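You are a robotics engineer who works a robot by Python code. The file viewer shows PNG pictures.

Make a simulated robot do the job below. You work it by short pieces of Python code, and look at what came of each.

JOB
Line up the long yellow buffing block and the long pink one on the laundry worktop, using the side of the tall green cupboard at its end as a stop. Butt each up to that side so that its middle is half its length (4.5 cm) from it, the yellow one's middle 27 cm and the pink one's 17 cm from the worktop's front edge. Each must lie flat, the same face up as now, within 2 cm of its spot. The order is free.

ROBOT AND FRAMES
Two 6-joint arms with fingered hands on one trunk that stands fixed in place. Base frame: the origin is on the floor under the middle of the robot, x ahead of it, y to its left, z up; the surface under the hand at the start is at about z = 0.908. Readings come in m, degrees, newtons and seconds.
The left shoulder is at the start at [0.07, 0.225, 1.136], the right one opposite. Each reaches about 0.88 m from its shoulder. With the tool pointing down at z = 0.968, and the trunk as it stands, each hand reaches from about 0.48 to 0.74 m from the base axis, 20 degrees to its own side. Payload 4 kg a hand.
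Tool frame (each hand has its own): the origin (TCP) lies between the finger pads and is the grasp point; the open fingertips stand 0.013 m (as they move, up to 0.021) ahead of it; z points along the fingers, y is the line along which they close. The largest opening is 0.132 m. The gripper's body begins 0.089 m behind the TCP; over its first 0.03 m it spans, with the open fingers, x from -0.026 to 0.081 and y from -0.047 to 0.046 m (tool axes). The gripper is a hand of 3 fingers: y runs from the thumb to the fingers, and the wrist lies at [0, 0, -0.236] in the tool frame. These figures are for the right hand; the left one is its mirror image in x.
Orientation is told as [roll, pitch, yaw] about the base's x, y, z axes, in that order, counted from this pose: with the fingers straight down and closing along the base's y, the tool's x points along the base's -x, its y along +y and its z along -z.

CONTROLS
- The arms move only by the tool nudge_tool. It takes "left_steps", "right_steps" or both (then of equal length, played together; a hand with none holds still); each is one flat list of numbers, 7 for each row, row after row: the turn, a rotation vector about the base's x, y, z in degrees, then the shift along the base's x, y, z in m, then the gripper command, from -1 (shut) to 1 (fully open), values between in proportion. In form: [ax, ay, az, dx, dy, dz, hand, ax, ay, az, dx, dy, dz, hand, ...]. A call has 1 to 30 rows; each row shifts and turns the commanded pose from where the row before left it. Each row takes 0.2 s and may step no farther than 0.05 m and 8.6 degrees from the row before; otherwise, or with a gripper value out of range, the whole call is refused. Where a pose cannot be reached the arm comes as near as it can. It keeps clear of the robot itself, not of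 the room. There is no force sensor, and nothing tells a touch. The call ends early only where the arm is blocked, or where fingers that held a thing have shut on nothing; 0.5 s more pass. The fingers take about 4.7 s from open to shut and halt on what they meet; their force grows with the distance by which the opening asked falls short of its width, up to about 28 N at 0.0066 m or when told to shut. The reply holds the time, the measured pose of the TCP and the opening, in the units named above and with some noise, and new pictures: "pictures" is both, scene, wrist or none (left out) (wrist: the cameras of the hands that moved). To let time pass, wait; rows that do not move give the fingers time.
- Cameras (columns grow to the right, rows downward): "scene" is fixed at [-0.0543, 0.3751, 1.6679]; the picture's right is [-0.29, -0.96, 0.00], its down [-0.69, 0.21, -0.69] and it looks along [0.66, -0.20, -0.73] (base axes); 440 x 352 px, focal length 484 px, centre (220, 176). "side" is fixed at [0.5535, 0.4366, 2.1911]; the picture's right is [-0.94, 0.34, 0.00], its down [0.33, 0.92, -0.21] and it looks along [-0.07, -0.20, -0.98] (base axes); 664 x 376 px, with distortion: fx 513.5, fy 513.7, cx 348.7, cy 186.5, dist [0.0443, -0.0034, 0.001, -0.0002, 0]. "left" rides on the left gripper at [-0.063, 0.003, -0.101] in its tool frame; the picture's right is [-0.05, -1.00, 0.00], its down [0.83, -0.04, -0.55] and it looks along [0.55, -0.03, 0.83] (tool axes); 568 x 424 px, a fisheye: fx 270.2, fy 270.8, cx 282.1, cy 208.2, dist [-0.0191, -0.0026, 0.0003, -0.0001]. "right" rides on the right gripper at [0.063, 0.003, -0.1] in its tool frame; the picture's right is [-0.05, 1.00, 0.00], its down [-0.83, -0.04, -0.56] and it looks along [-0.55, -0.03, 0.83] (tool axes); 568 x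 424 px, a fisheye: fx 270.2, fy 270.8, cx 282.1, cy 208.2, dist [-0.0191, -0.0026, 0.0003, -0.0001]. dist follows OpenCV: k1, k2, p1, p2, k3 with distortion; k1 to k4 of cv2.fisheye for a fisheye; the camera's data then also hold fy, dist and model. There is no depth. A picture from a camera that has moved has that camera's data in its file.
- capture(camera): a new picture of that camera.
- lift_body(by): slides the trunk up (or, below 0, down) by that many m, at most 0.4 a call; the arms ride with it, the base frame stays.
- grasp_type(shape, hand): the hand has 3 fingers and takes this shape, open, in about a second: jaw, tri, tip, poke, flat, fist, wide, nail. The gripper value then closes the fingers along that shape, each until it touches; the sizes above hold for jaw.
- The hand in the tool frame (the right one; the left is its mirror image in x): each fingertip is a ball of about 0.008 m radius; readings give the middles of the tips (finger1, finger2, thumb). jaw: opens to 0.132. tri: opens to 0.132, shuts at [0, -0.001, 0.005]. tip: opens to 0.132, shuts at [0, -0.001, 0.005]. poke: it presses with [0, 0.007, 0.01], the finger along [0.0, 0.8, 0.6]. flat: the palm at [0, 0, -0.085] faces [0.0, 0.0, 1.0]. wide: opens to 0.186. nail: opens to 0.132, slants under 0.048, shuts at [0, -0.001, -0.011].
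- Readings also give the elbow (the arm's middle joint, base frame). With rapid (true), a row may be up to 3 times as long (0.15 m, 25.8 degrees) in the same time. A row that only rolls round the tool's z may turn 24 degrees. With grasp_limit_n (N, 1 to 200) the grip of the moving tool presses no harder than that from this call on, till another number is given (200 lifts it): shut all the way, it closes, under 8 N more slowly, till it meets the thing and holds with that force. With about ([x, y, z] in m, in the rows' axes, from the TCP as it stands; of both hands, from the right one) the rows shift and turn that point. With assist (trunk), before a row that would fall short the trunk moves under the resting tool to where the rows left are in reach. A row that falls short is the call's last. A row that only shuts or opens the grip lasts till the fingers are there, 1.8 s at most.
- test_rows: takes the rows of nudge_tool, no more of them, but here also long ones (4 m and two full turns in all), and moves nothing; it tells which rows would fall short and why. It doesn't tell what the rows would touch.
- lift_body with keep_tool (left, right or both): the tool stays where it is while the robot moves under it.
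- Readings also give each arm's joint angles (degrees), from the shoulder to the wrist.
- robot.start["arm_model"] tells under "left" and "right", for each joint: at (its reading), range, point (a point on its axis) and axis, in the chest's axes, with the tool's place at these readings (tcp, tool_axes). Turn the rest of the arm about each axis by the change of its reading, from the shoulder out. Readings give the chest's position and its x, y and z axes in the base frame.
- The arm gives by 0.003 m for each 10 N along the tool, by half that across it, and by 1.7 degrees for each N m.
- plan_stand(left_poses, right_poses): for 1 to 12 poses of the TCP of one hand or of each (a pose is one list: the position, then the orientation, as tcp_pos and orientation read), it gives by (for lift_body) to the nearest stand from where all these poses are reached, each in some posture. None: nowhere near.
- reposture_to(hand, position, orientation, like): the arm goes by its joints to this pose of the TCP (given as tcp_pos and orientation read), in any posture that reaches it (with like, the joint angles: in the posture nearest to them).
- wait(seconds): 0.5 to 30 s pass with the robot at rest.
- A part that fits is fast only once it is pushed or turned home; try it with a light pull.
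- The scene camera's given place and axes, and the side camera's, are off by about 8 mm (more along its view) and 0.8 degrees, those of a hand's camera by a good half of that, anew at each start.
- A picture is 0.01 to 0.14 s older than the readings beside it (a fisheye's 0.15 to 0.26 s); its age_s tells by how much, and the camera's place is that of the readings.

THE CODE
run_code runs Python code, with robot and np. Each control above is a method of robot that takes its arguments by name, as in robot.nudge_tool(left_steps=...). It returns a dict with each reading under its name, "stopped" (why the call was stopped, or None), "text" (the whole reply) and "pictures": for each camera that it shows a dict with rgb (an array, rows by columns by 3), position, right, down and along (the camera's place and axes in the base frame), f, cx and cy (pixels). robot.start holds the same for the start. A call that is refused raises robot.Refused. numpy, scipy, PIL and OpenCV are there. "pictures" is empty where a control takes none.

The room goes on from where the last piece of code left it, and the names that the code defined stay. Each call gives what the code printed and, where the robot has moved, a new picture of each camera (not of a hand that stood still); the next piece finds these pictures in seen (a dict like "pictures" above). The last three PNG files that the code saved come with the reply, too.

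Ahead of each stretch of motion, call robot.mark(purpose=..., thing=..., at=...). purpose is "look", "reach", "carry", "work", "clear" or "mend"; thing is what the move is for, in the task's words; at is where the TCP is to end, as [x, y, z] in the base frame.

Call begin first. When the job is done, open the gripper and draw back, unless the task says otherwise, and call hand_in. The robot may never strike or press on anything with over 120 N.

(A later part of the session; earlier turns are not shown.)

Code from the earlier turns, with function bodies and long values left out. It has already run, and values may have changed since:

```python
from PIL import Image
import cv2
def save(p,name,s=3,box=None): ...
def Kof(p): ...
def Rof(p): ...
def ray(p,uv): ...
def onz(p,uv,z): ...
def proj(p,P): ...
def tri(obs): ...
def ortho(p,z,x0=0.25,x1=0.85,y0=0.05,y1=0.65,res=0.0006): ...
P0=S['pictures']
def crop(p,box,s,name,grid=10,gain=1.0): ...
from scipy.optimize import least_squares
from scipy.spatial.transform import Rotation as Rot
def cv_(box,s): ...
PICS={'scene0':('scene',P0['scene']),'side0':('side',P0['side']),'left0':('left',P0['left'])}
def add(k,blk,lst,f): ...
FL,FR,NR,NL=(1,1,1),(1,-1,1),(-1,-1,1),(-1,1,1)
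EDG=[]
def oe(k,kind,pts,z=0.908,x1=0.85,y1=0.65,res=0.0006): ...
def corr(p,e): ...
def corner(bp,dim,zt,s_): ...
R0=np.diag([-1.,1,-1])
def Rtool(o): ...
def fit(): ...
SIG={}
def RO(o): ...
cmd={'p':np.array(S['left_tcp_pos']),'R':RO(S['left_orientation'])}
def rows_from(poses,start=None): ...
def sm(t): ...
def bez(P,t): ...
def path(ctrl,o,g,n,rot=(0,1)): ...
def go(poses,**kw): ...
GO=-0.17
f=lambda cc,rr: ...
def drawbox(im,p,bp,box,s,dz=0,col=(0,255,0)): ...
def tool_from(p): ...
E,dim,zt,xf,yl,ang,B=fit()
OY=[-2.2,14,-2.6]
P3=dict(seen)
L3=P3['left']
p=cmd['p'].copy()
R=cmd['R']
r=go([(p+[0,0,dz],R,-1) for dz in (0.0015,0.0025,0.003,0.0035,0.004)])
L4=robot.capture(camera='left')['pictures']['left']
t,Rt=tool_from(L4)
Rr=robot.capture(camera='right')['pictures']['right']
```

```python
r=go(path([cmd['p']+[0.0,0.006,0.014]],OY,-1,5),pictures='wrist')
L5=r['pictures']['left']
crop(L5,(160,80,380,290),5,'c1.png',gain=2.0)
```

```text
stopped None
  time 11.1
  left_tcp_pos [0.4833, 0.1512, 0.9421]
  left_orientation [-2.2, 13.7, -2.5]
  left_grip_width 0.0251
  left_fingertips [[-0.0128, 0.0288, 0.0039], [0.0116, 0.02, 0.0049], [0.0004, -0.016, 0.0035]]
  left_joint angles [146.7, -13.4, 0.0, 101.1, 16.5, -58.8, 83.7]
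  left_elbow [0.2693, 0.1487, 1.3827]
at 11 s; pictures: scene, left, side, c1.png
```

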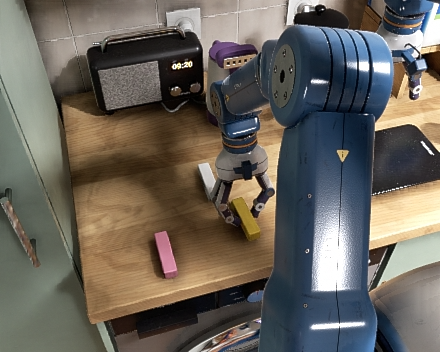

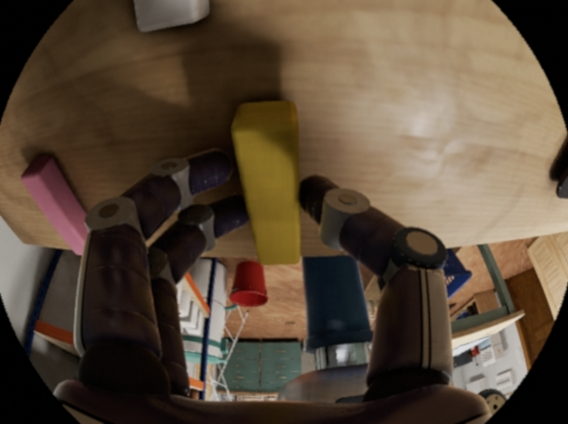

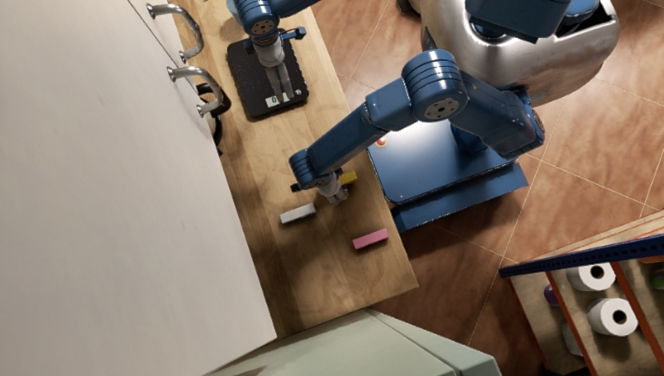

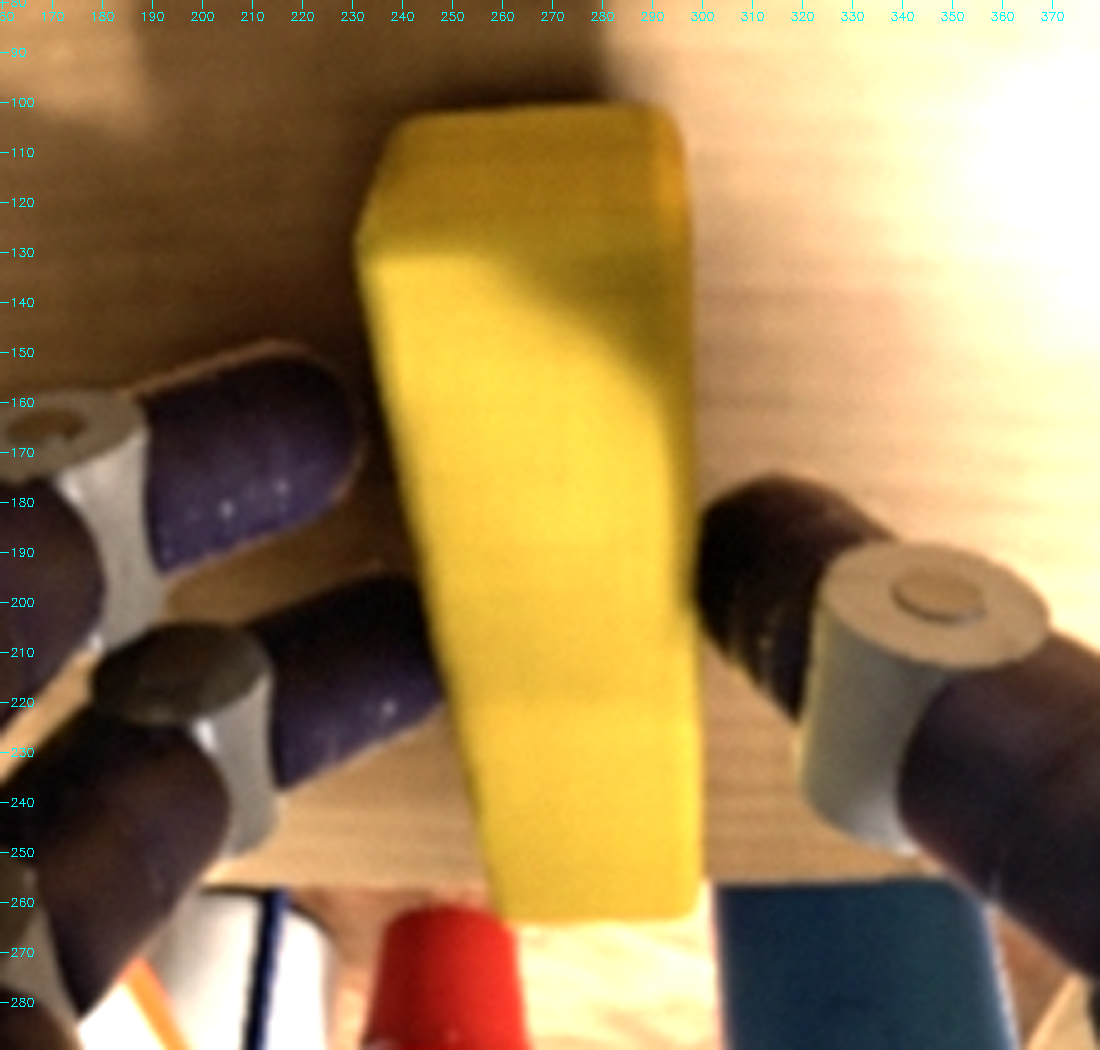

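```python
OP=[-1.9,13.7,-95.7]
ps=path([[0.484,0.19,0.995],[0.625,0.30,0.99],[0.6435,0.386,0.938]],OP,-1,22,rot=(0.08,0.95))
rw=np.array(rows_from(ps)).reshape(-1,7); print(np.linalg.norm(rw[:,:3],axis=1).max(),np.linalg.norm(rw[:,3:6],axis=1).max())
t=robot.test_rows(left_steps=rows_from(ps))['text']; print(t)
if t.startswith('every'):
    robot.mark(purpose='carry',thing='long yellow buffing block',at=[0.6445,0.408,0.926])
    r=go(ps)
```

```text
7.292974727725478 0.02373476952560298
every row is in reach
left fingertips at the last pose, as now bent (base frame): [[0.672, 0.374, 0.93], [0.665, 0.398, 0.936], [0.628, 0.389, 0.935]]
stopped None
  time 15.9
  left_tcp_pos [0.644, 0.3877, 0.9386]
  left_orientation [-2.4, 13.5, -95.8]
  left_grip_width 0.0251
  left_fingertips [[-0.0128, 0.0288, 0.0039], [0.0116, 0.02, 0.0049], [0.0004, -0.016, 0.0035]]
  left_joint angles [128.5, 13.0, 0.0, 66.8, -24.7, -60.6, -3.7]
  left_elbow [0.3365, 0.3002, 1.307]
at 16 s; pictures: scene, left, side
```

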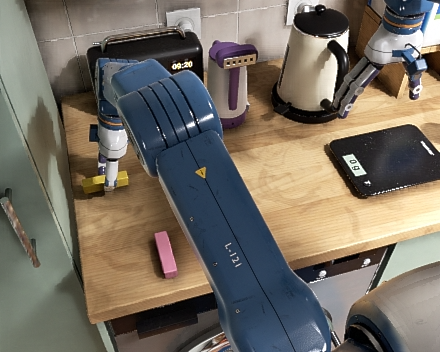

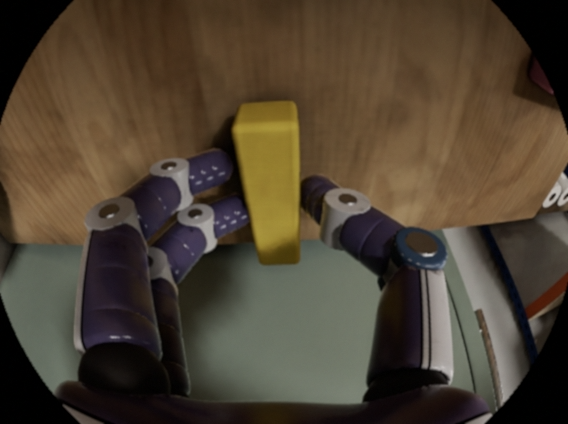

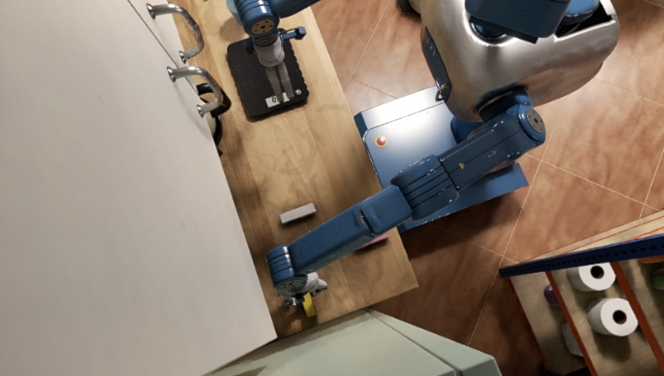

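```python
P6=dict(seen); L6=P6['left']; Lc=corr(L6,E['left'])
t,Rt=tool_from(L6); print(t.round(4),Rot.from_matrix(Rt@R0).as_euler('xyz',degrees=True).round(2))
Image.fromarray(ortho(Lc,0.908,0.35,0.80,0.28,0.55,0.00045)).save('c1.png')
crop(P6['scene'],(40,130,160,345),5,'c2.png',gain=1.3)
crop(P6['side'],(270,260,440,376),7,'c3.png',gain=1.5)
```

```text
[0.6439 0.3891 0.9383] [ -2.22  13.28 -95.84]
at 16 s; pictures: c1.png, c2.png, c3.png
```

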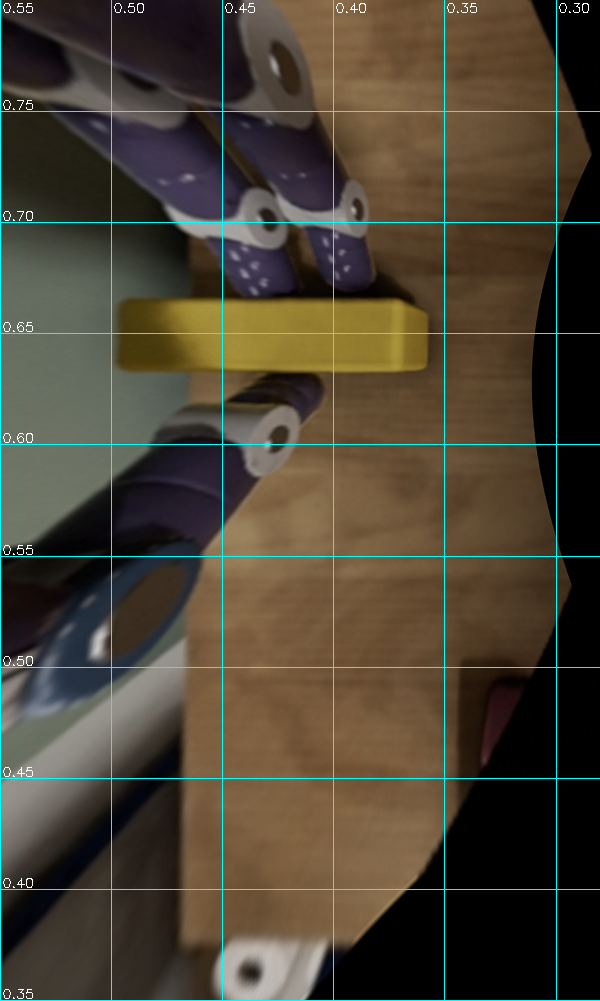

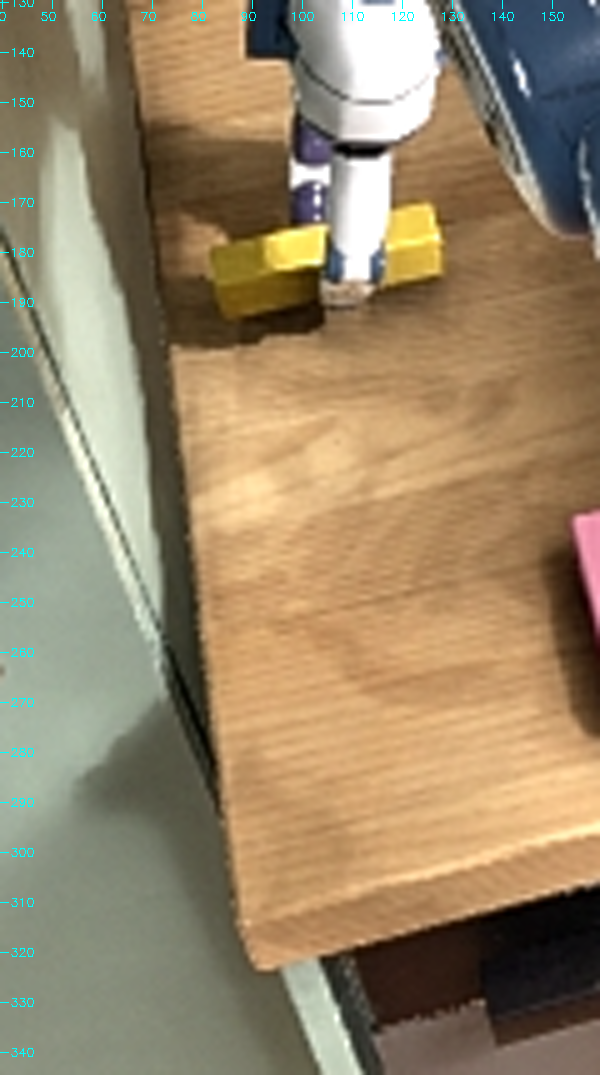

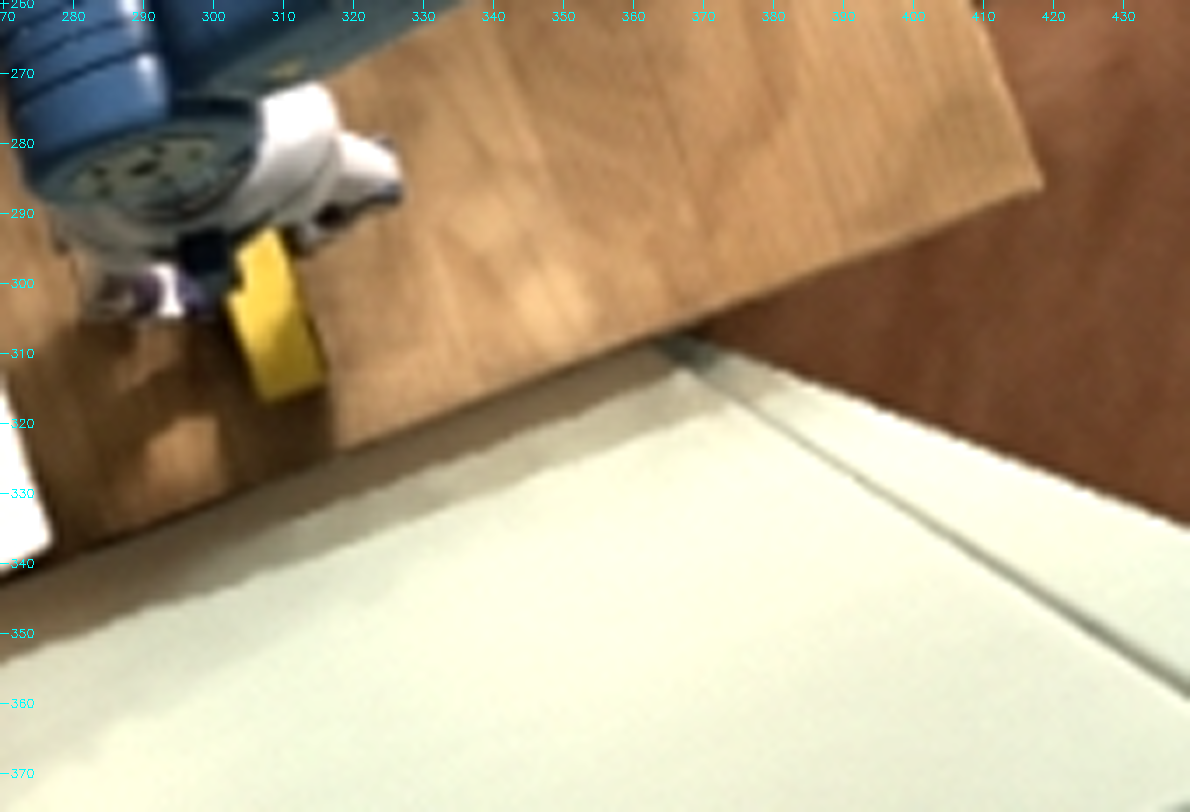

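```python
PICS['left6']=('left',L6); SIG['left6']=1.0
f=lambda cc,rr: proj(Lc,[0.80-rr*0.00045,0.55-cc*0.00045,0.908])[0]
for px in [(189,260),(188,390),(186,640),(182,900)]: EDG.append(('left6','L',f(*px)))
for px in [(250,940),(320,938)]: EDG.append(('left6','F',f(*px)))
E,dim,zt,xf,yl,ang,B=fit()
def seam(p,a,b,w=3,n=25):
    g=cv2.cvtColor(p['rgb'],cv2.COLOR_RGB2GRAY).astype(np.float32)
    A,Bq=onz(p,a,0.908)[0],onz(p,b,0.908)[0]
    uv=proj(p,np.linspace(A,Bq,n)); dd=uv[-1]-uv[0]; nn=np.array([-dd[1],dd[0]])/np.linalg.norm(dd); out=[]
    for u in uv:
        s=np.arange(-w,w+.01,0.1); q=(u+s[:,None]*nn).astype(np.float32)
        v=cv2.remap(g,q[None,:,0],q[None,:,1],cv2.INTER_CUBIC)[0]; out.append(q[np.argmin(v)])
    return np.array(out)
sets={'scene':(P6['scene'],'scene',seam(P6['scene'],(1,78),(70,254))),
      'side':(P6['side'],'side',seam(P6['side'],(372,314.5),(438,357.5)))}
p=P0['left']; sets['left0']=(p,'left',seam(p,(102,131),(5,209)))
for k,(p,n,uv) in sets.items():
    pc=corr(p,E[n]); dr=ray(pc,uv); az=np.degrees(np.arctan2(dr[:,1],dr[:,0])); print(k,pc['position'].round(4),az.round(2))
def line(k,idx):
    p,n,uv=sets[k]; pc=corr(p,E[n]); dr=ray(pc,uv[idx])[:,:2]; dr=(dr/np.linalg.norm(dr,axis=1)[:,None]).mean(0); return pc['position'][:2],dr
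for idx in (slice(0,5),slice(10,15),slice(20,25)):
  for k in ('side','left0'):
    o1,d1=line('scene',idx); o2,d2=line(k,slice(0,25)); s=np.linalg.solve(np.c_[d1,-d2],o2-o1); print(k,(o1+s[0]*d1).round(4))
crop(L6,(400,180,568,424),4,'c1.png',gain=1.6)
```

```text
rms 0.84 dim [0.0892 0.0234 0.0217] zt 0.9073 xf 0.3787 yl 0.4647 ang 0.08 sd [0.0004 0.0003 0.0005 0.001  0.0011 0.0011 0.0033 0.0006 0.0007 0.0064]
w [0.601  0.1912] 0.3
y [0.4917 0.2224] 0.0
p [0.451  0.3146] -0.3
y2 [0.4751 0.1454] -2.3
scene [0.0108 0.0004 0.0086] [ 0.68 -0.04  0.17]
side [ 0.0024 -0.0052 -0.011 ] [-0.26  0.05 -0.04]
left [ 0.001   0.0021 -0.0022] [-0.23 -0.02 -0.33]
scene [-0.052   0.3632  1.6614] [12.21 11.98 11.99 11.97 11.98 12.   11.97 12.   11.96 11.99 11.96 11.94
 11.96 11.96 11.98 11.98 11.95 11.93 11.97 12.01 11.97 11.95 11.94 11.95
 11.56]
side [0.5503 0.4348 2.2029] [130.44 127.43 126.82 126.61 126.71 126.67 126.88 126.95 126.9  127.16
 127.2  127.24 127.27 127.3  127.33 127.43 127.45 127.47 127.48 127.5
 127.52 127.53 127.54 127.55 127.62]
left0 [0.6093 0.2279 1.2145] [110.08 110.02 109.99 110.02 110.02 110.02 110.02 110.04 110.01 110.03
 110.02 110.01 110.   110.02 110.01 110.02 109.99 110.   110.01 110.02
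 110.01 110.02 110.   110.01 110.  ]
side [0.5131 0.4835]
left0 [0.516  0.4842]
side [0.5135 0.483 ]
left0 [0.5162 0.4835]
side [0.5141 0.4822]
left0 [0.5165 0.4827]
at 16 s; pictures: c1.png
```

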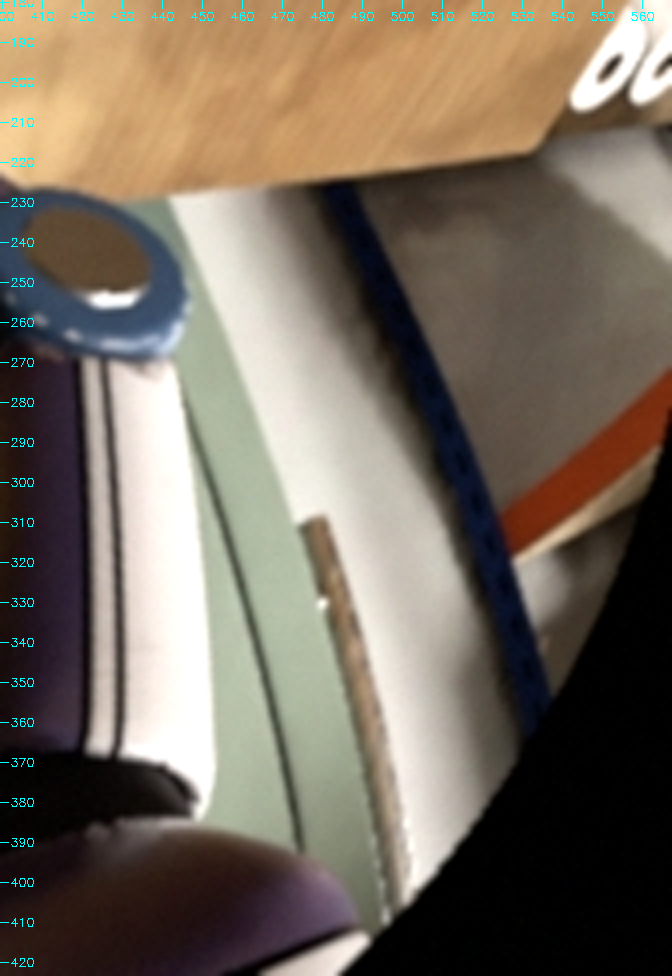

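```python
d=cv_((400,180),4)
sets['left6']=(L6,'left',np.array([d(196,440),d(232,542),d(262,650),d(285,750),d(299,835)]))
pc=corr(L6,E['left']); dr=ray(pc,sets['left6'][2]); print(np.degrees(np.arctan2(dr[:,1],dr[:,0])).round(2))
for k in ('scene','left0'):
    o1,d1=line('left6',slice(0,5)); o2,d2=line(k,slice(1,24)); s=np.linalg.solve(np.c_[d1,-d2],o2-o1); print(k,(o1+s[0]*d1).round(4))
def fit6(obs,x0):
    def res(x):
        R=Rot.from_euler('xyz',x[3:],degrees=True); r=[]
        for p,n,s_,uv in obs:
            X=x[:3]+R.apply([s_[0]*dim[0]/2,s_[1]*dim[1]/2,(s_[2]-0.5)*dim[2]])
            r+=list(proj(corr(p,E[n]),X)[0]-uv)
        return np.array(r)
    s=least_squares(res,x0,x_scale=[.01]*3+[1]*3); print(s.x.round(4),'rms',np.sqrt(np.mean(s.fun**2)).round(2)); return s.x
d=cv_((160,80),5); e=cv_((40,130),5); g_=cv_((270,260),7)
ob=[(L6,'left',FL,d(352,246)),(L6,'left',FR,d(693,232)),(L6,'left',NR,d(702,918)),(L6,'left',NL,d(495,926)),(L6,'left',(1,1,0),d(400,116)),(L6,'left',(1,-1,0),d(682,99))]
x=fit6(ob,[0.648,0.395,0.933,0,0,-90])
ob+=[(P6['scene'],'scene',NL,e(208,247)),(P6['scene'],'scene',FL,e(434,202)),(P6['scene'],'scene',(-1,-1,0),e(222,321)),(P6['scene'],'scene',(1,-1,0),e(443,273)),(P6['side'],'side',NL,g_(265,406)),(P6['side'],'side',NR,g_(327,385))]
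x=fit6(ob,x)
```

```text
[125.02 125.21 125.22 125.2  125.07]
scene [0.5161 0.4836]
left0 [0.5163 0.4832]
[  0.648    0.3941   0.9327  -2.4426  -0.5861 -89.7341] rms 0.42
[ 6.48100e-01  3.94900e-01  9.31700e-01 -2.43920e+00 -3.09000e-02
 -8.96852e+01] rms 0.67
at 16 s; pictures: none, as the robot has not moved
```

```python
p=cmd['p'].copy()
O2=(Rot.from_rotvec([0,-2.2,-0.3],degrees=True)*cmd['R']).as_euler('xyz',degrees=True)
ps=path([p+[0.0005,0.012,-0.012],p+[0.0005,0.040,-0.0122],p+[0.0005,0.0445,-0.0124]],O2,-1,10,rot=(0,0.5))
robot.mark(purpose='carry',thing='long yellow buffing block',at=[float(v) for v in ps[-1][0]])
r=go(ps,pictures='wrist'); L7=r['pictures']['left']
t,Rt=tool_from(L7); print(t.round(4),Rot.from_matrix(Rt@R0).as_euler('xyz',degrees=True).round(2),cmd['p'],O2)
crop(L7,(160,80,380,290),5,'c1.png',gain=2.0)
```

```text
stopped None
  time 18.2
  left_tcp_pos [0.6435, 0.43, 0.9254]
  left_orientation [-0.1, 13.5, -95.8]
  left_grip_width 0.0253
  left_fingertips [[-0.0128, 0.0288, 0.0039], [0.0116, 0.02, 0.0049], [0.0004, -0.016, 0.0035]]
  left_joint angles [127.9, 18.5, 0.0, 66.8, -28.4, -56.8, -5.9]
  left_elbow [0.3288, 0.3269, 1.3028]
[0.6434 0.4311 0.9262] [-3.000e-02  1.339e+01 -9.586e+01] [0.644  0.4305 0.9256] [  0.35472578  13.91398208 -95.46187572]
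at 18 s; pictures: scene, left, side, c1.png
```

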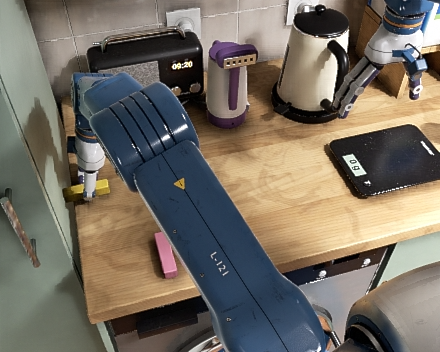

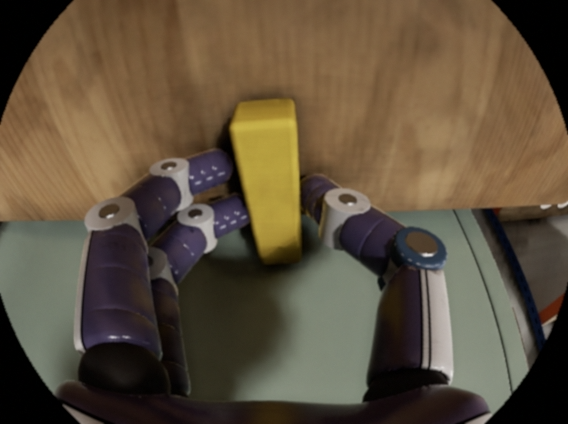

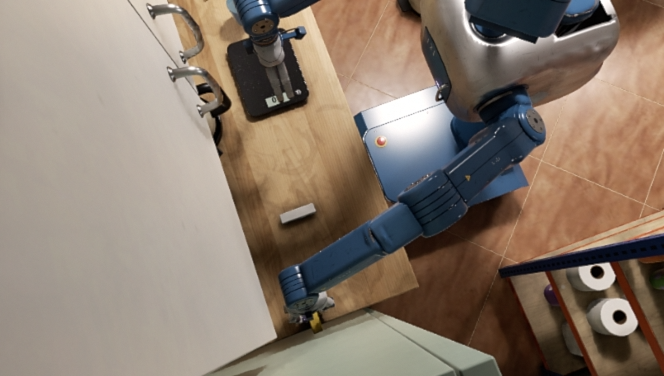

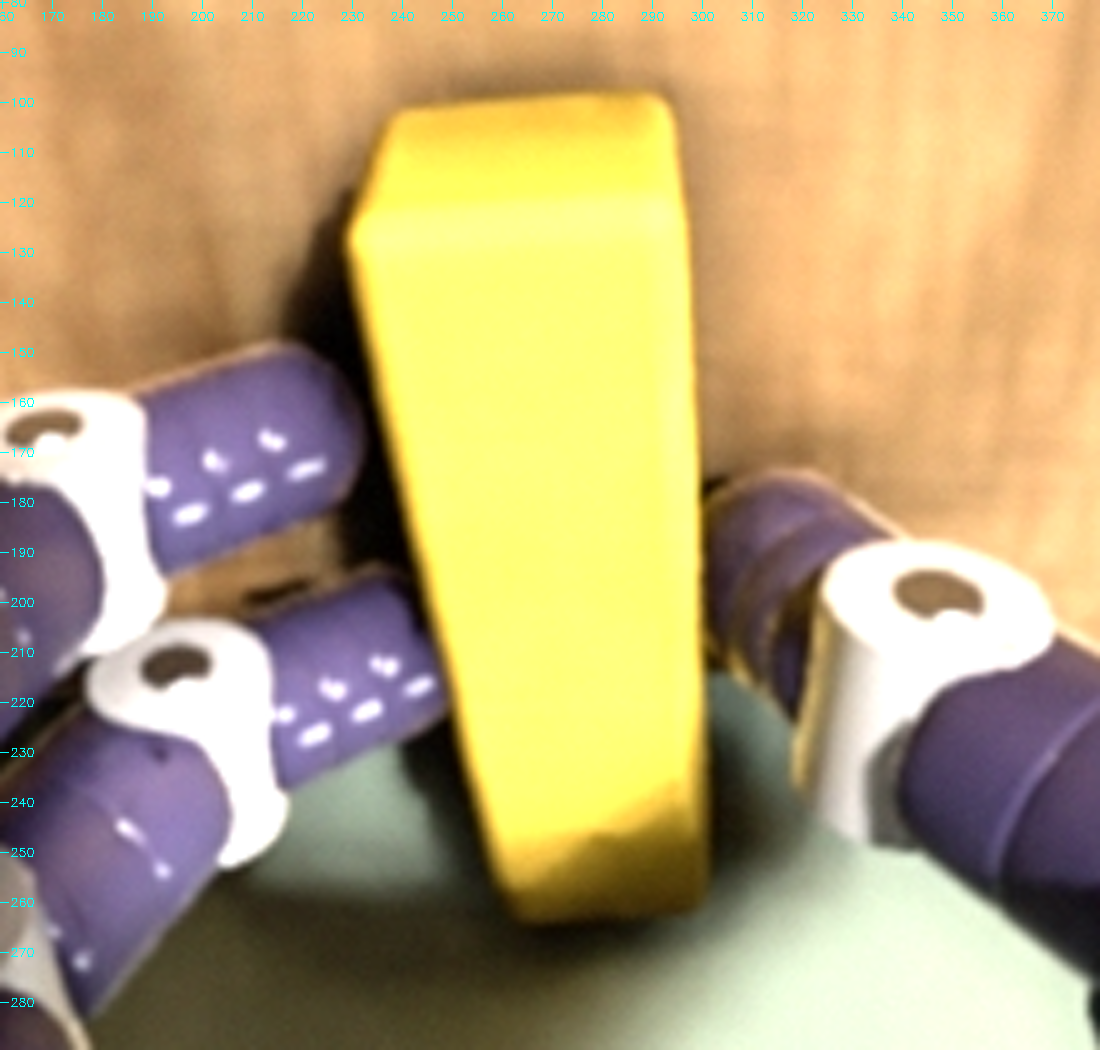

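```python
p=cmd['p'].copy()
end=[0.632,0.412,0.975]
robot.mark(purpose='clear',thing='long yellow buffing block',at=end)
ps=[(p+[0,0,-0.0006],cmd['R'],-1),(p+[0,0,-0.0006],cmd['R'],GO)]+path([p+[0.002,-0.003,0.035],end],O2,GO,6)
r=go(ps,pictures='wrist'); L8=r['pictures']['left']
t,Rt=tool_from(L8); print(t.round(4))
Image.fromarray(ortho(corr(L8,E['left']),zt+dim[2],0.35,0.75,0.28,0.55,0.0004)).save('c1.png')
```

```text
stopped None
  time 20.8
  left_tcp_pos [0.6302, 0.413, 0.9749]
  left_orientation [-0.1, 13.6, -95.8]
  left_grip_width 0.0544
  left_fingertips [[-0.0116, 0.0371, 0.0054], [0.013, 0.0357, 0.0056], [-0.0001, -0.0365, 0.0043]]
  left_joint angles [135.2, 17.0, 0.0, 71.2, -28.7, -60.3, -4.5]
  left_elbow [0.3093, 0.321, 1.3354]
[0.6326 0.4149 0.9751]
at 21 s; pictures: scene, left, side, c1.png
```

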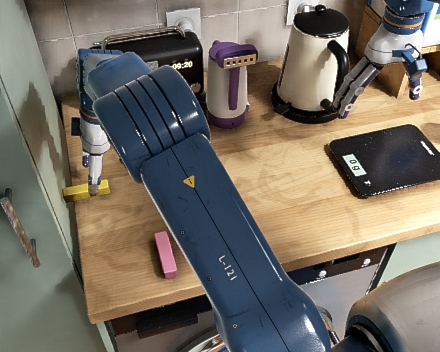

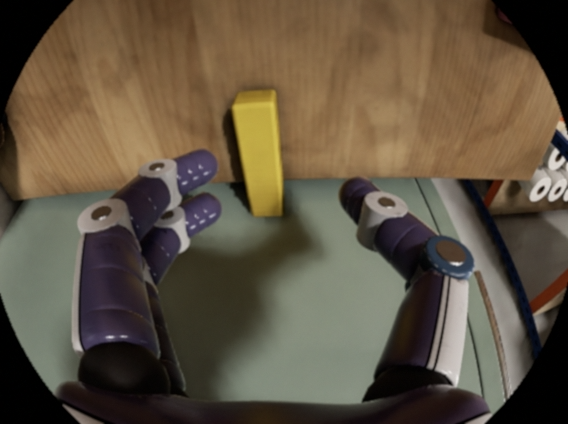

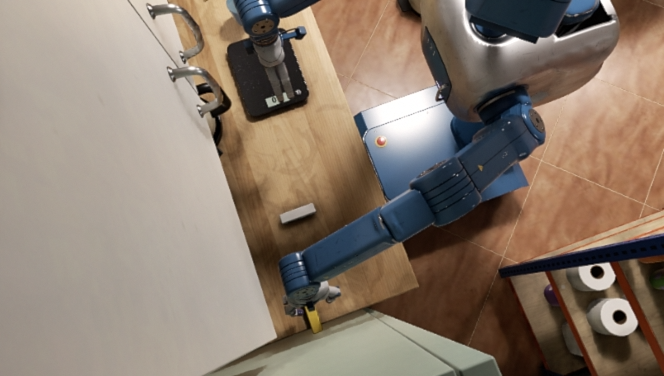

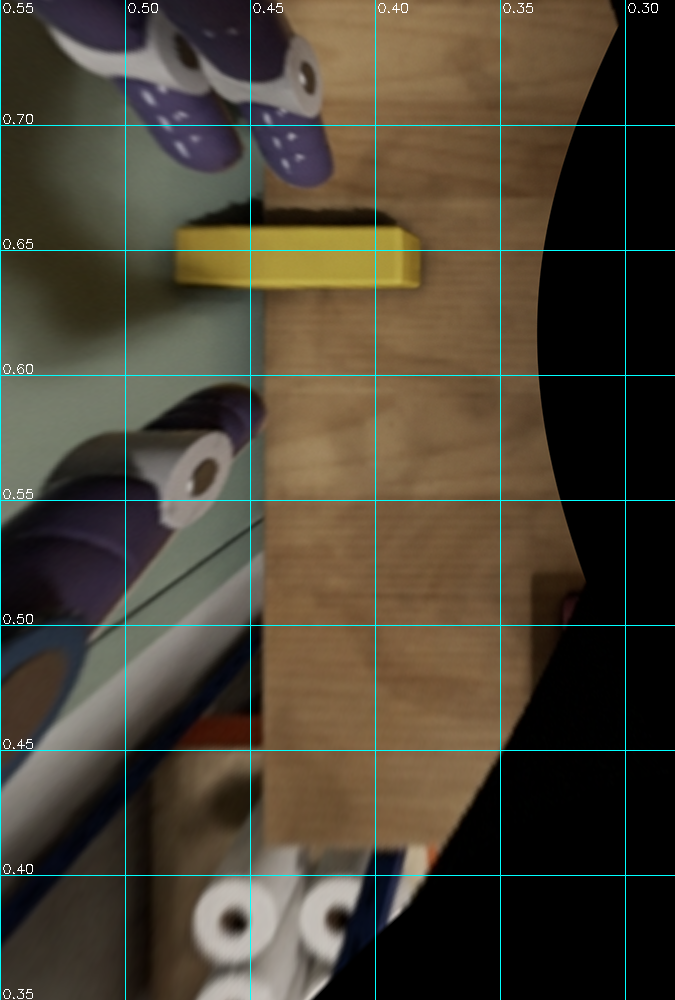

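```python
OK_=[0.8,12,-0.2]
ps=path([[0.58,0.35,0.99],[0.462,0.315,0.995],[0.459,0.3145,0.957]],OK_,GO,20)
rw=np.array(rows_from(ps)).reshape(-1,7); print(np.linalg.norm(rw[:,:3],axis=1).max(),np.linalg.norm(rw[:,3:6],axis=1).max())
t=robot.test_rows(left_steps=rows_from(ps+[([0.459,0.3145,0.926],ps[-1][1],GO)]))['text']; print(t)
if t.startswith('every'):
    robot.mark(purpose='reach',thing='long pink buffing block',at=[0.459,0.3145,0.927])
    r=go(ps,pictures='wrist'); L9=r['pictures']['left']
    t,Rt=tool_from(L9); print(t.round(4))
    Image.fromarray(ortho(corr(L9,E['left']),zt+dim[2],0.37,0.53,0.235,0.395,0.0002)).save('c1.png')
```

```text
7.114508918535291 0.01884373922966744
every row is in reach
left fingertips at the last pose, as now bent (base frame): [[0.471, 0.351, 0.92], [0.447, 0.351, 0.923], [0.458, 0.279, 0.922]]
stopped None
  time 25.8
  left_tcp_pos [0.4599, 0.3156, 0.9567]
  left_orientation [0.8, 12.0, -0.3]
  left_grip_width 0.0544
  left_fingertips [[-0.0116, 0.0371, 0.0054], [0.013, 0.0357, 0.0056], [-0.0001, -0.0365, 0.0043]]
  left_joint angles [153.0, 19.5, 0.0, 106.8, -23.3, -58.2, 96.8]
  left_elbow [0.2355, 0.3333, 1.396]
[0.4595 0.3134 0.9563]
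at 26 s; pictures: scene, left, side, c1.png
```

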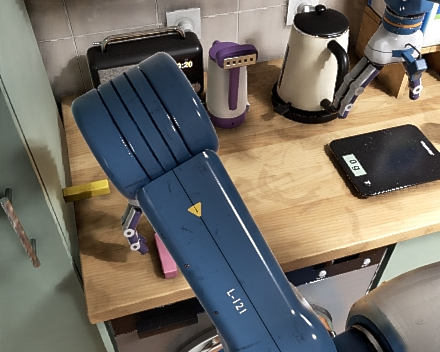

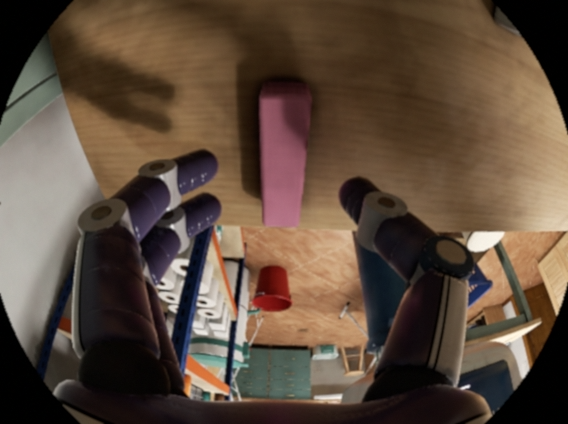

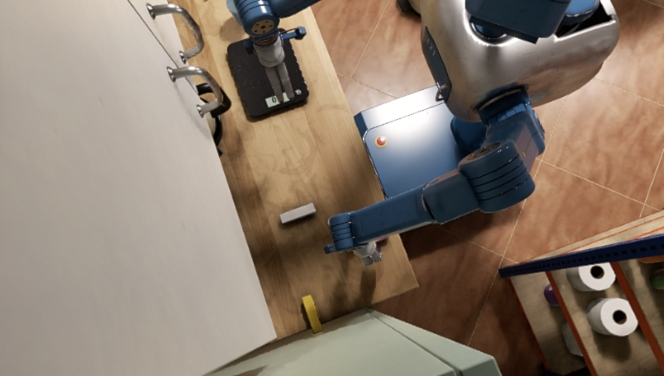

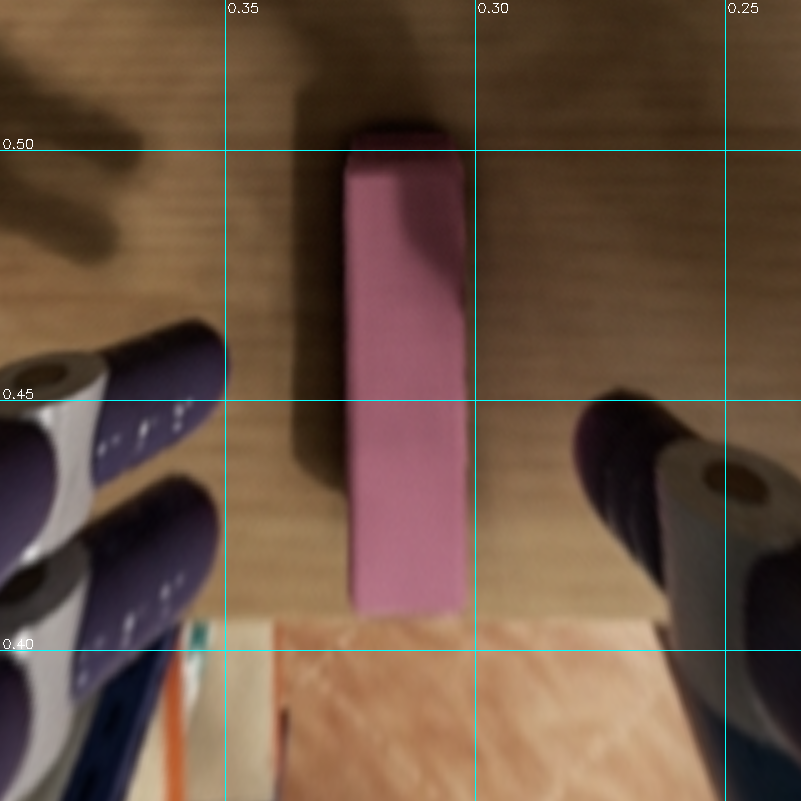

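```python
OK_=[0.8,11,0.5]
ps=path([[0.459,0.3148,0.927]],OK_,GO,5)
robot.mark(purpose='reach',thing='long pink buffing block',at=[0.459,0.3148,0.927])
r=go(ps+[(ps[-1][0],ps[-1][1],-1)],grasp_limit_n=8,pictures='wrist'); L10=r['pictures']['left']
t,Rt=tool_from(L10); print(t.round(4),Rot.from_matrix(Rt@R0).as_euler('xyz',degrees=True).round(2))
crop(L10,(160,80,380,290),5,'c1.png',gain=2.0)
```

```text
stopped None
  time 28.9
  left_tcp_pos [0.4596, 0.3163, 0.9273]
  left_orientation [0.7, 11.1, 0.4]
  left_grip_width 0.0206
  left_fingertips [[-0.0111, 0.018, 0.0051], [0.0117, 0.018, 0.0047], [0.0005, -0.0189, 0.0043]]
  left_joint angles [150.0, 20.6, 0.0, 108.3, -25.3, -53.1, 98.8]
  left_elbow [0.2474, 0.337, 1.3825]
[0.46   0.3159 0.9258] [ 0.74 10.85  0.36]
at 29 s; pictures: scene, left, side, c1.png
```

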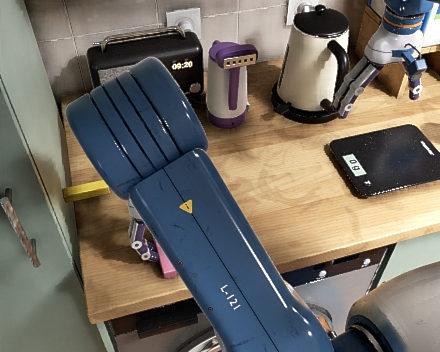

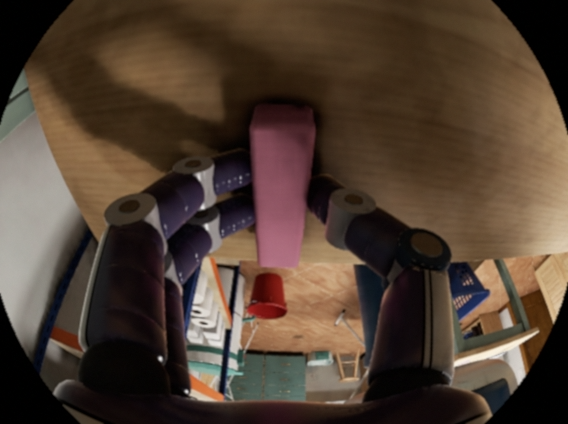

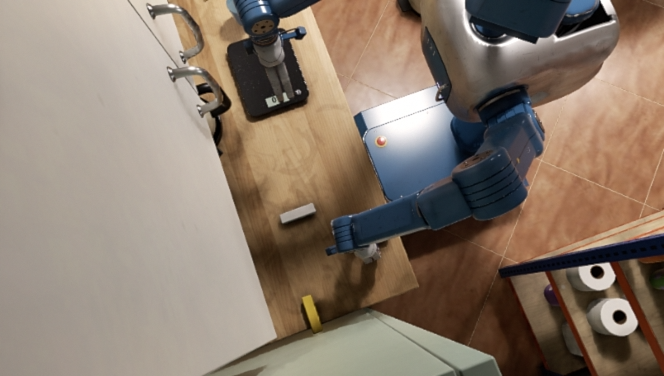

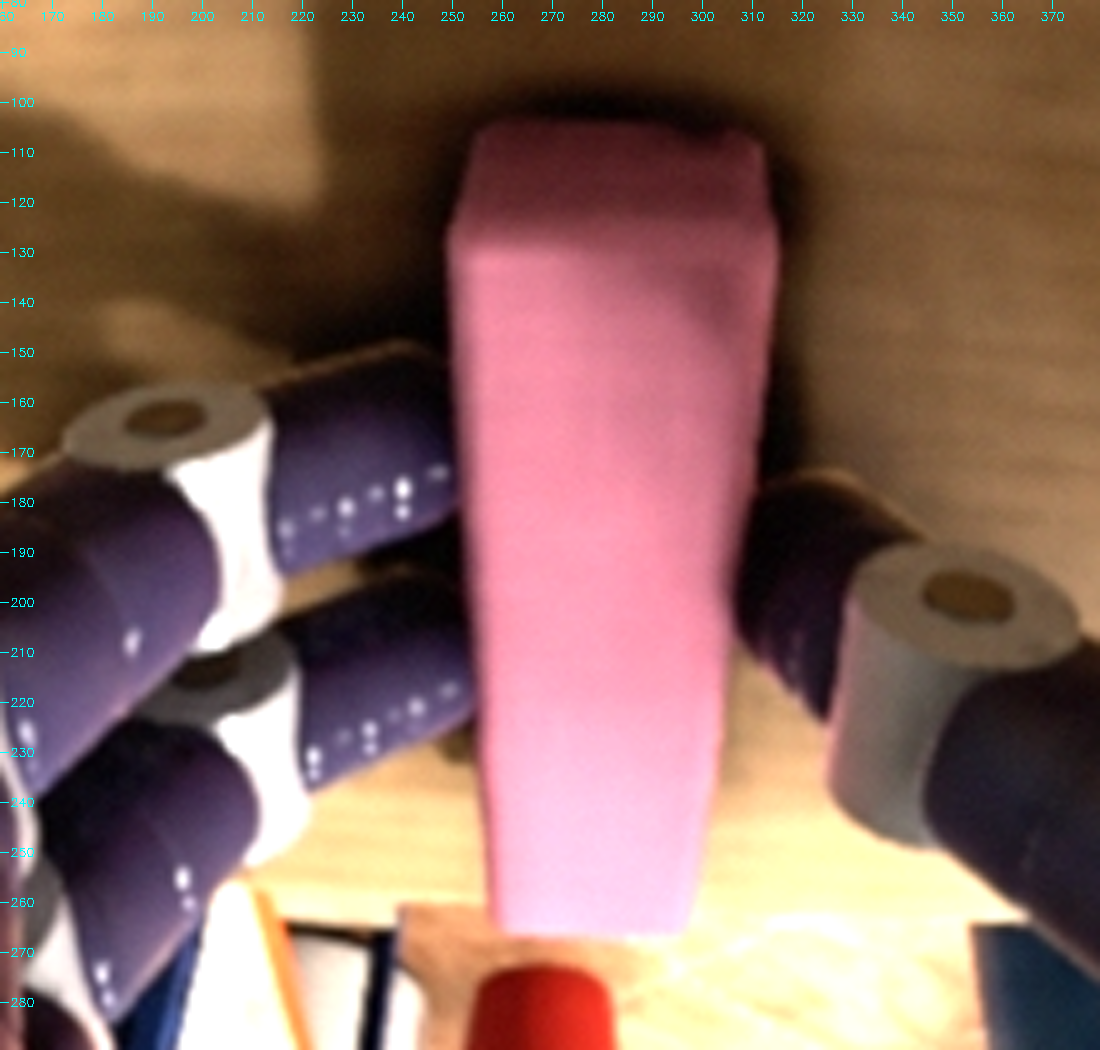

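```python
OQ=[1.0,11.2,-89.7]; end=[0.549,0.4285,0.9278]
ps=path([[0.459,0.315,0.985],[0.535,0.33,0.96],[0.549,0.36,0.93],[0.549,0.405,0.928],end],OQ,-1,26,rot=(0.05,0.74))
rw=np.array(rows_from(ps)).reshape(-1,7); print(np.linalg.norm(rw[:,:3],axis=1).max(),np.linalg.norm(rw[:,3:6],axis=1).max())
print(np.array([np.r_[q,Q.as_euler('xyz',degrees=True)[2]] for q,Q,g in ps]).round(4)[::2])
t=robot.test_rows(left_steps=rows_from(ps))['text']; print(t)
if t.startswith('every'):
    robot.mark(purpose='carry',thing='long pink buffing block',at=end)
    r=go(ps,pictures='wrist'); L11=r['pictures']['left']
    t,Rt=tool_from(L11); print(t.round(4),Rot.from_matrix(Rt@R0).as_euler('xyz',degrees=True).round(2))
    crop(L11,(160,80,380,290),5,'c1.png',gain=1.4)
```

```text
7.532278986926953 0.01149424588395381
[[  0.459    0.3148   0.9282   0.5   ]
 [  0.46     0.315    0.9366  -1.7758]
 [  0.4649   0.3163   0.948   -9.4253]
 [  0.4763   0.3197   0.9565 -21.0258]
 [  0.493    0.3264   0.9589 -35.0787]
 [  0.5116   0.337    0.955  -50.0852]
 [  0.5278   0.3514   0.9475 -64.5463]
 [  0.5391   0.3684   0.9395 -76.9618]
 [  0.5454   0.3863   0.9333 -85.8309]
 [  0.5481   0.4026   0.9297 -89.652 ]
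 [  0.5489   0.4154   0.9283 -89.7   ]
 [  0.549    0.4239   0.9279 -89.7   ]
 [  0.549    0.428    0.9278 -89.7   ]]
every row is in reach
left fingertips at the last pose, as now bent (base frame): [[0.568, 0.419, 0.921], [0.568, 0.442, 0.926], [0.531, 0.43, 0.924]]
stopped None
  time 34.3
  left_tcp_pos [0.5482, 0.4276, 0.9295]
  left_orientation [1.0, 10.9, -89.8]
  left_grip_width 0.0204
  left_fingertips [[-0.0111, 0.018, 0.0051], [0.0117, 0.018, 0.0047], [0.0005, -0.0189, 0.0043]]
  left_joint angles [144.6, 28.7, 0.0, 93.8, -44.3, -50.5, 11.5]
  left_elbow [0.258, 0.3791, 1.35]
[0.5479 0.4286 0.9272] [  0.92  10.76 -89.83]
at 34 s; pictures: scene, left, side, c1.png
```

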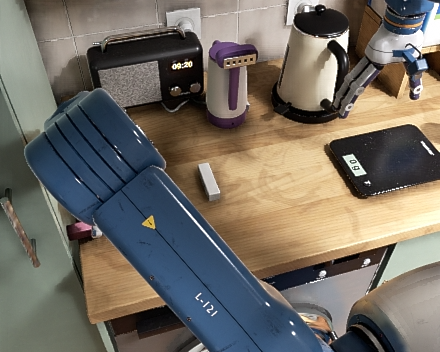

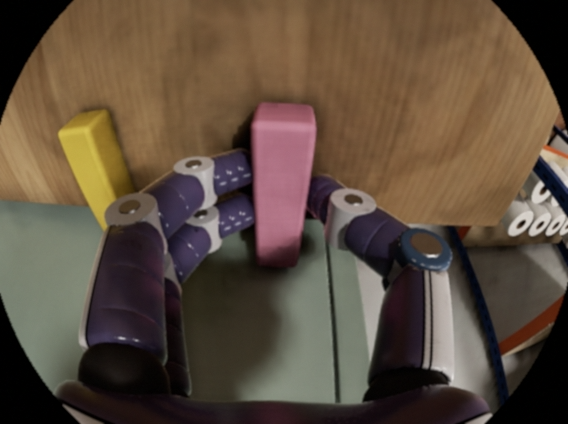

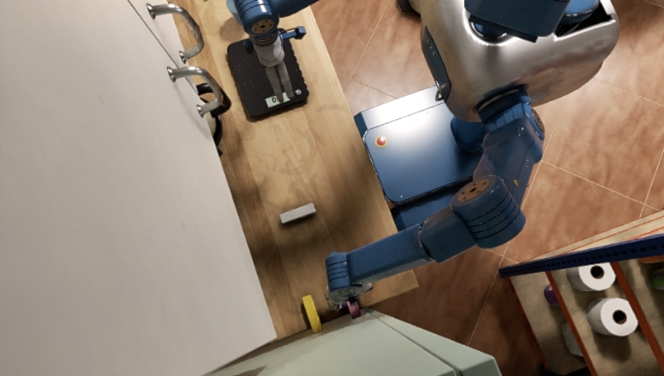

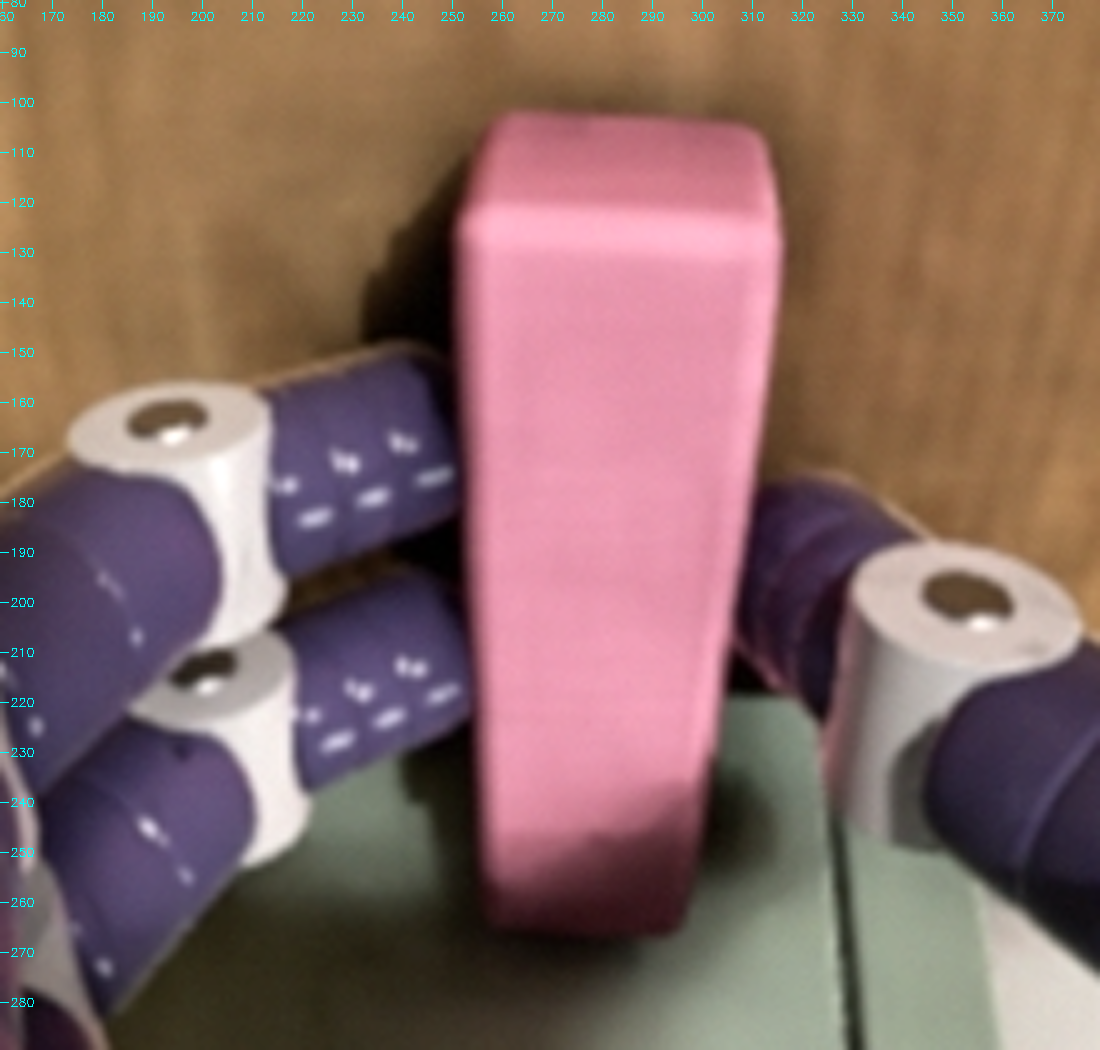

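```python
Image.fromarray(ortho(corr(L11,E['left']),zt+dim[2]+0.0005,0.50,0.70,0.35,0.51,0.0002)).save('c1.png')
```

```text
at 34 s; pictures: c1.png
```

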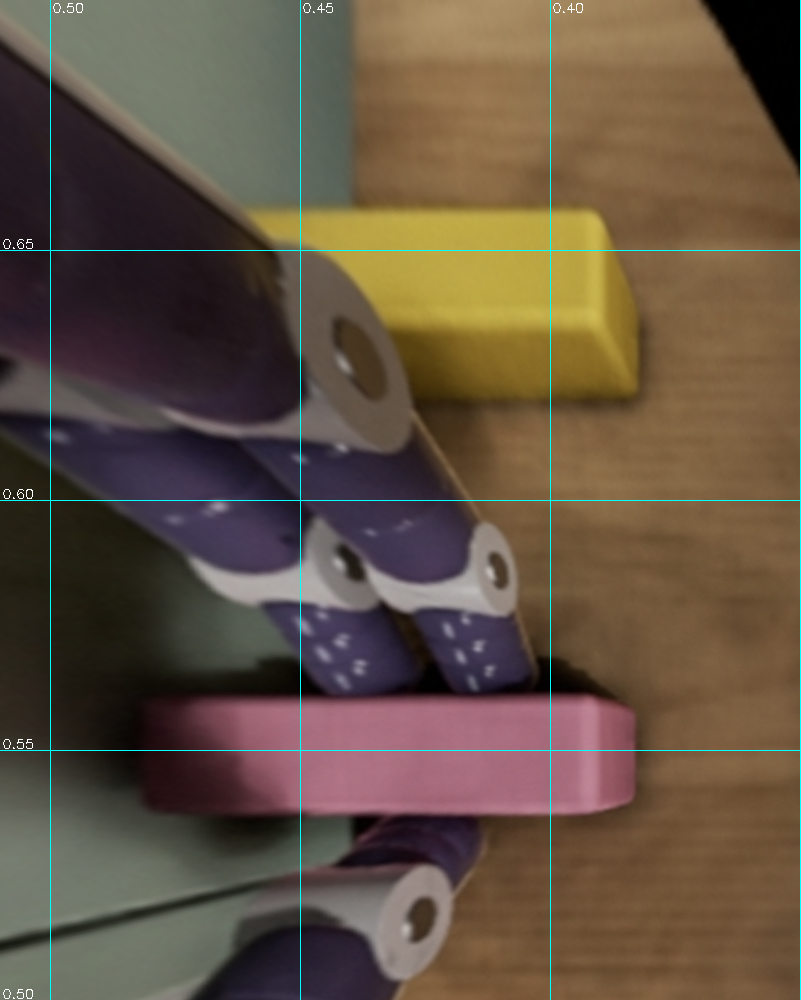

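```python
p=cmd['p'].copy(); end=[0.548,0.29,1.06]
ps=path([p+[0,-0.002,0.07],[0.548,0.38,1.04],end],OQ,GO,13)
ps=[(q,Q,GO if i<3 else 1) for i,(q,Q,g) in enumerate(ps)]
ps=[(p+[0,0,-0.0007],cmd['R'],-1),(p+[0,0,-0.0007],cmd['R'],GO)]+ps
t=robot.test_rows(left_steps=rows_from(ps))['text']; print(t)
if t.startswith('every'):
    robot.mark(purpose='clear',thing='long pink buffing block',at=end)
    r=go(ps,pictures='both'); L12=r['pictures']['left']
    Image.fromarray(ortho(corr(L12,E['left']),zt+dim[2],0.35,0.75,0.25,0.55,0.0004)).save('c1.png')
    sd_=robot.capture(camera='side')['pictures']['side']
    Image.fromarray(ortho(corr(sd_,E['side']),zt+dim[2],0.35,0.75,0.15,0.55,0.0004)).save('c2.png')
    crop(r['pictures']['scene'],(30,140,240,340),5,'c3.png',gain=1.2)
```

```text
every row is in reach
left fingertips at the last pose, as now bent (base frame): [[0.567, 0.28, 1.053], [0.567, 0.304, 1.058], [0.53, 0.292, 1.056]]
stopped None
  time 38.4
  left_tcp_pos [0.5481, 0.2909, 1.0604]
  left_orientation [1.0, 11.0, -89.7]
  left_grip_width 0.1307
  left_fingertips [[-0.0111, 0.0742, 0.0049], [0.0113, 0.0735, 0.0059], [0.0001, -0.0755, 0.0041]]
  left_joint angles [157.2, 3.6, 0.0, 94.4, -16.4, -61.5, 6.5]
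  left_elbow [0.2224, 0.2446, 1.422]
at 38 s; pictures: scene, left, side, c1.png, c2.png, c3.png
```

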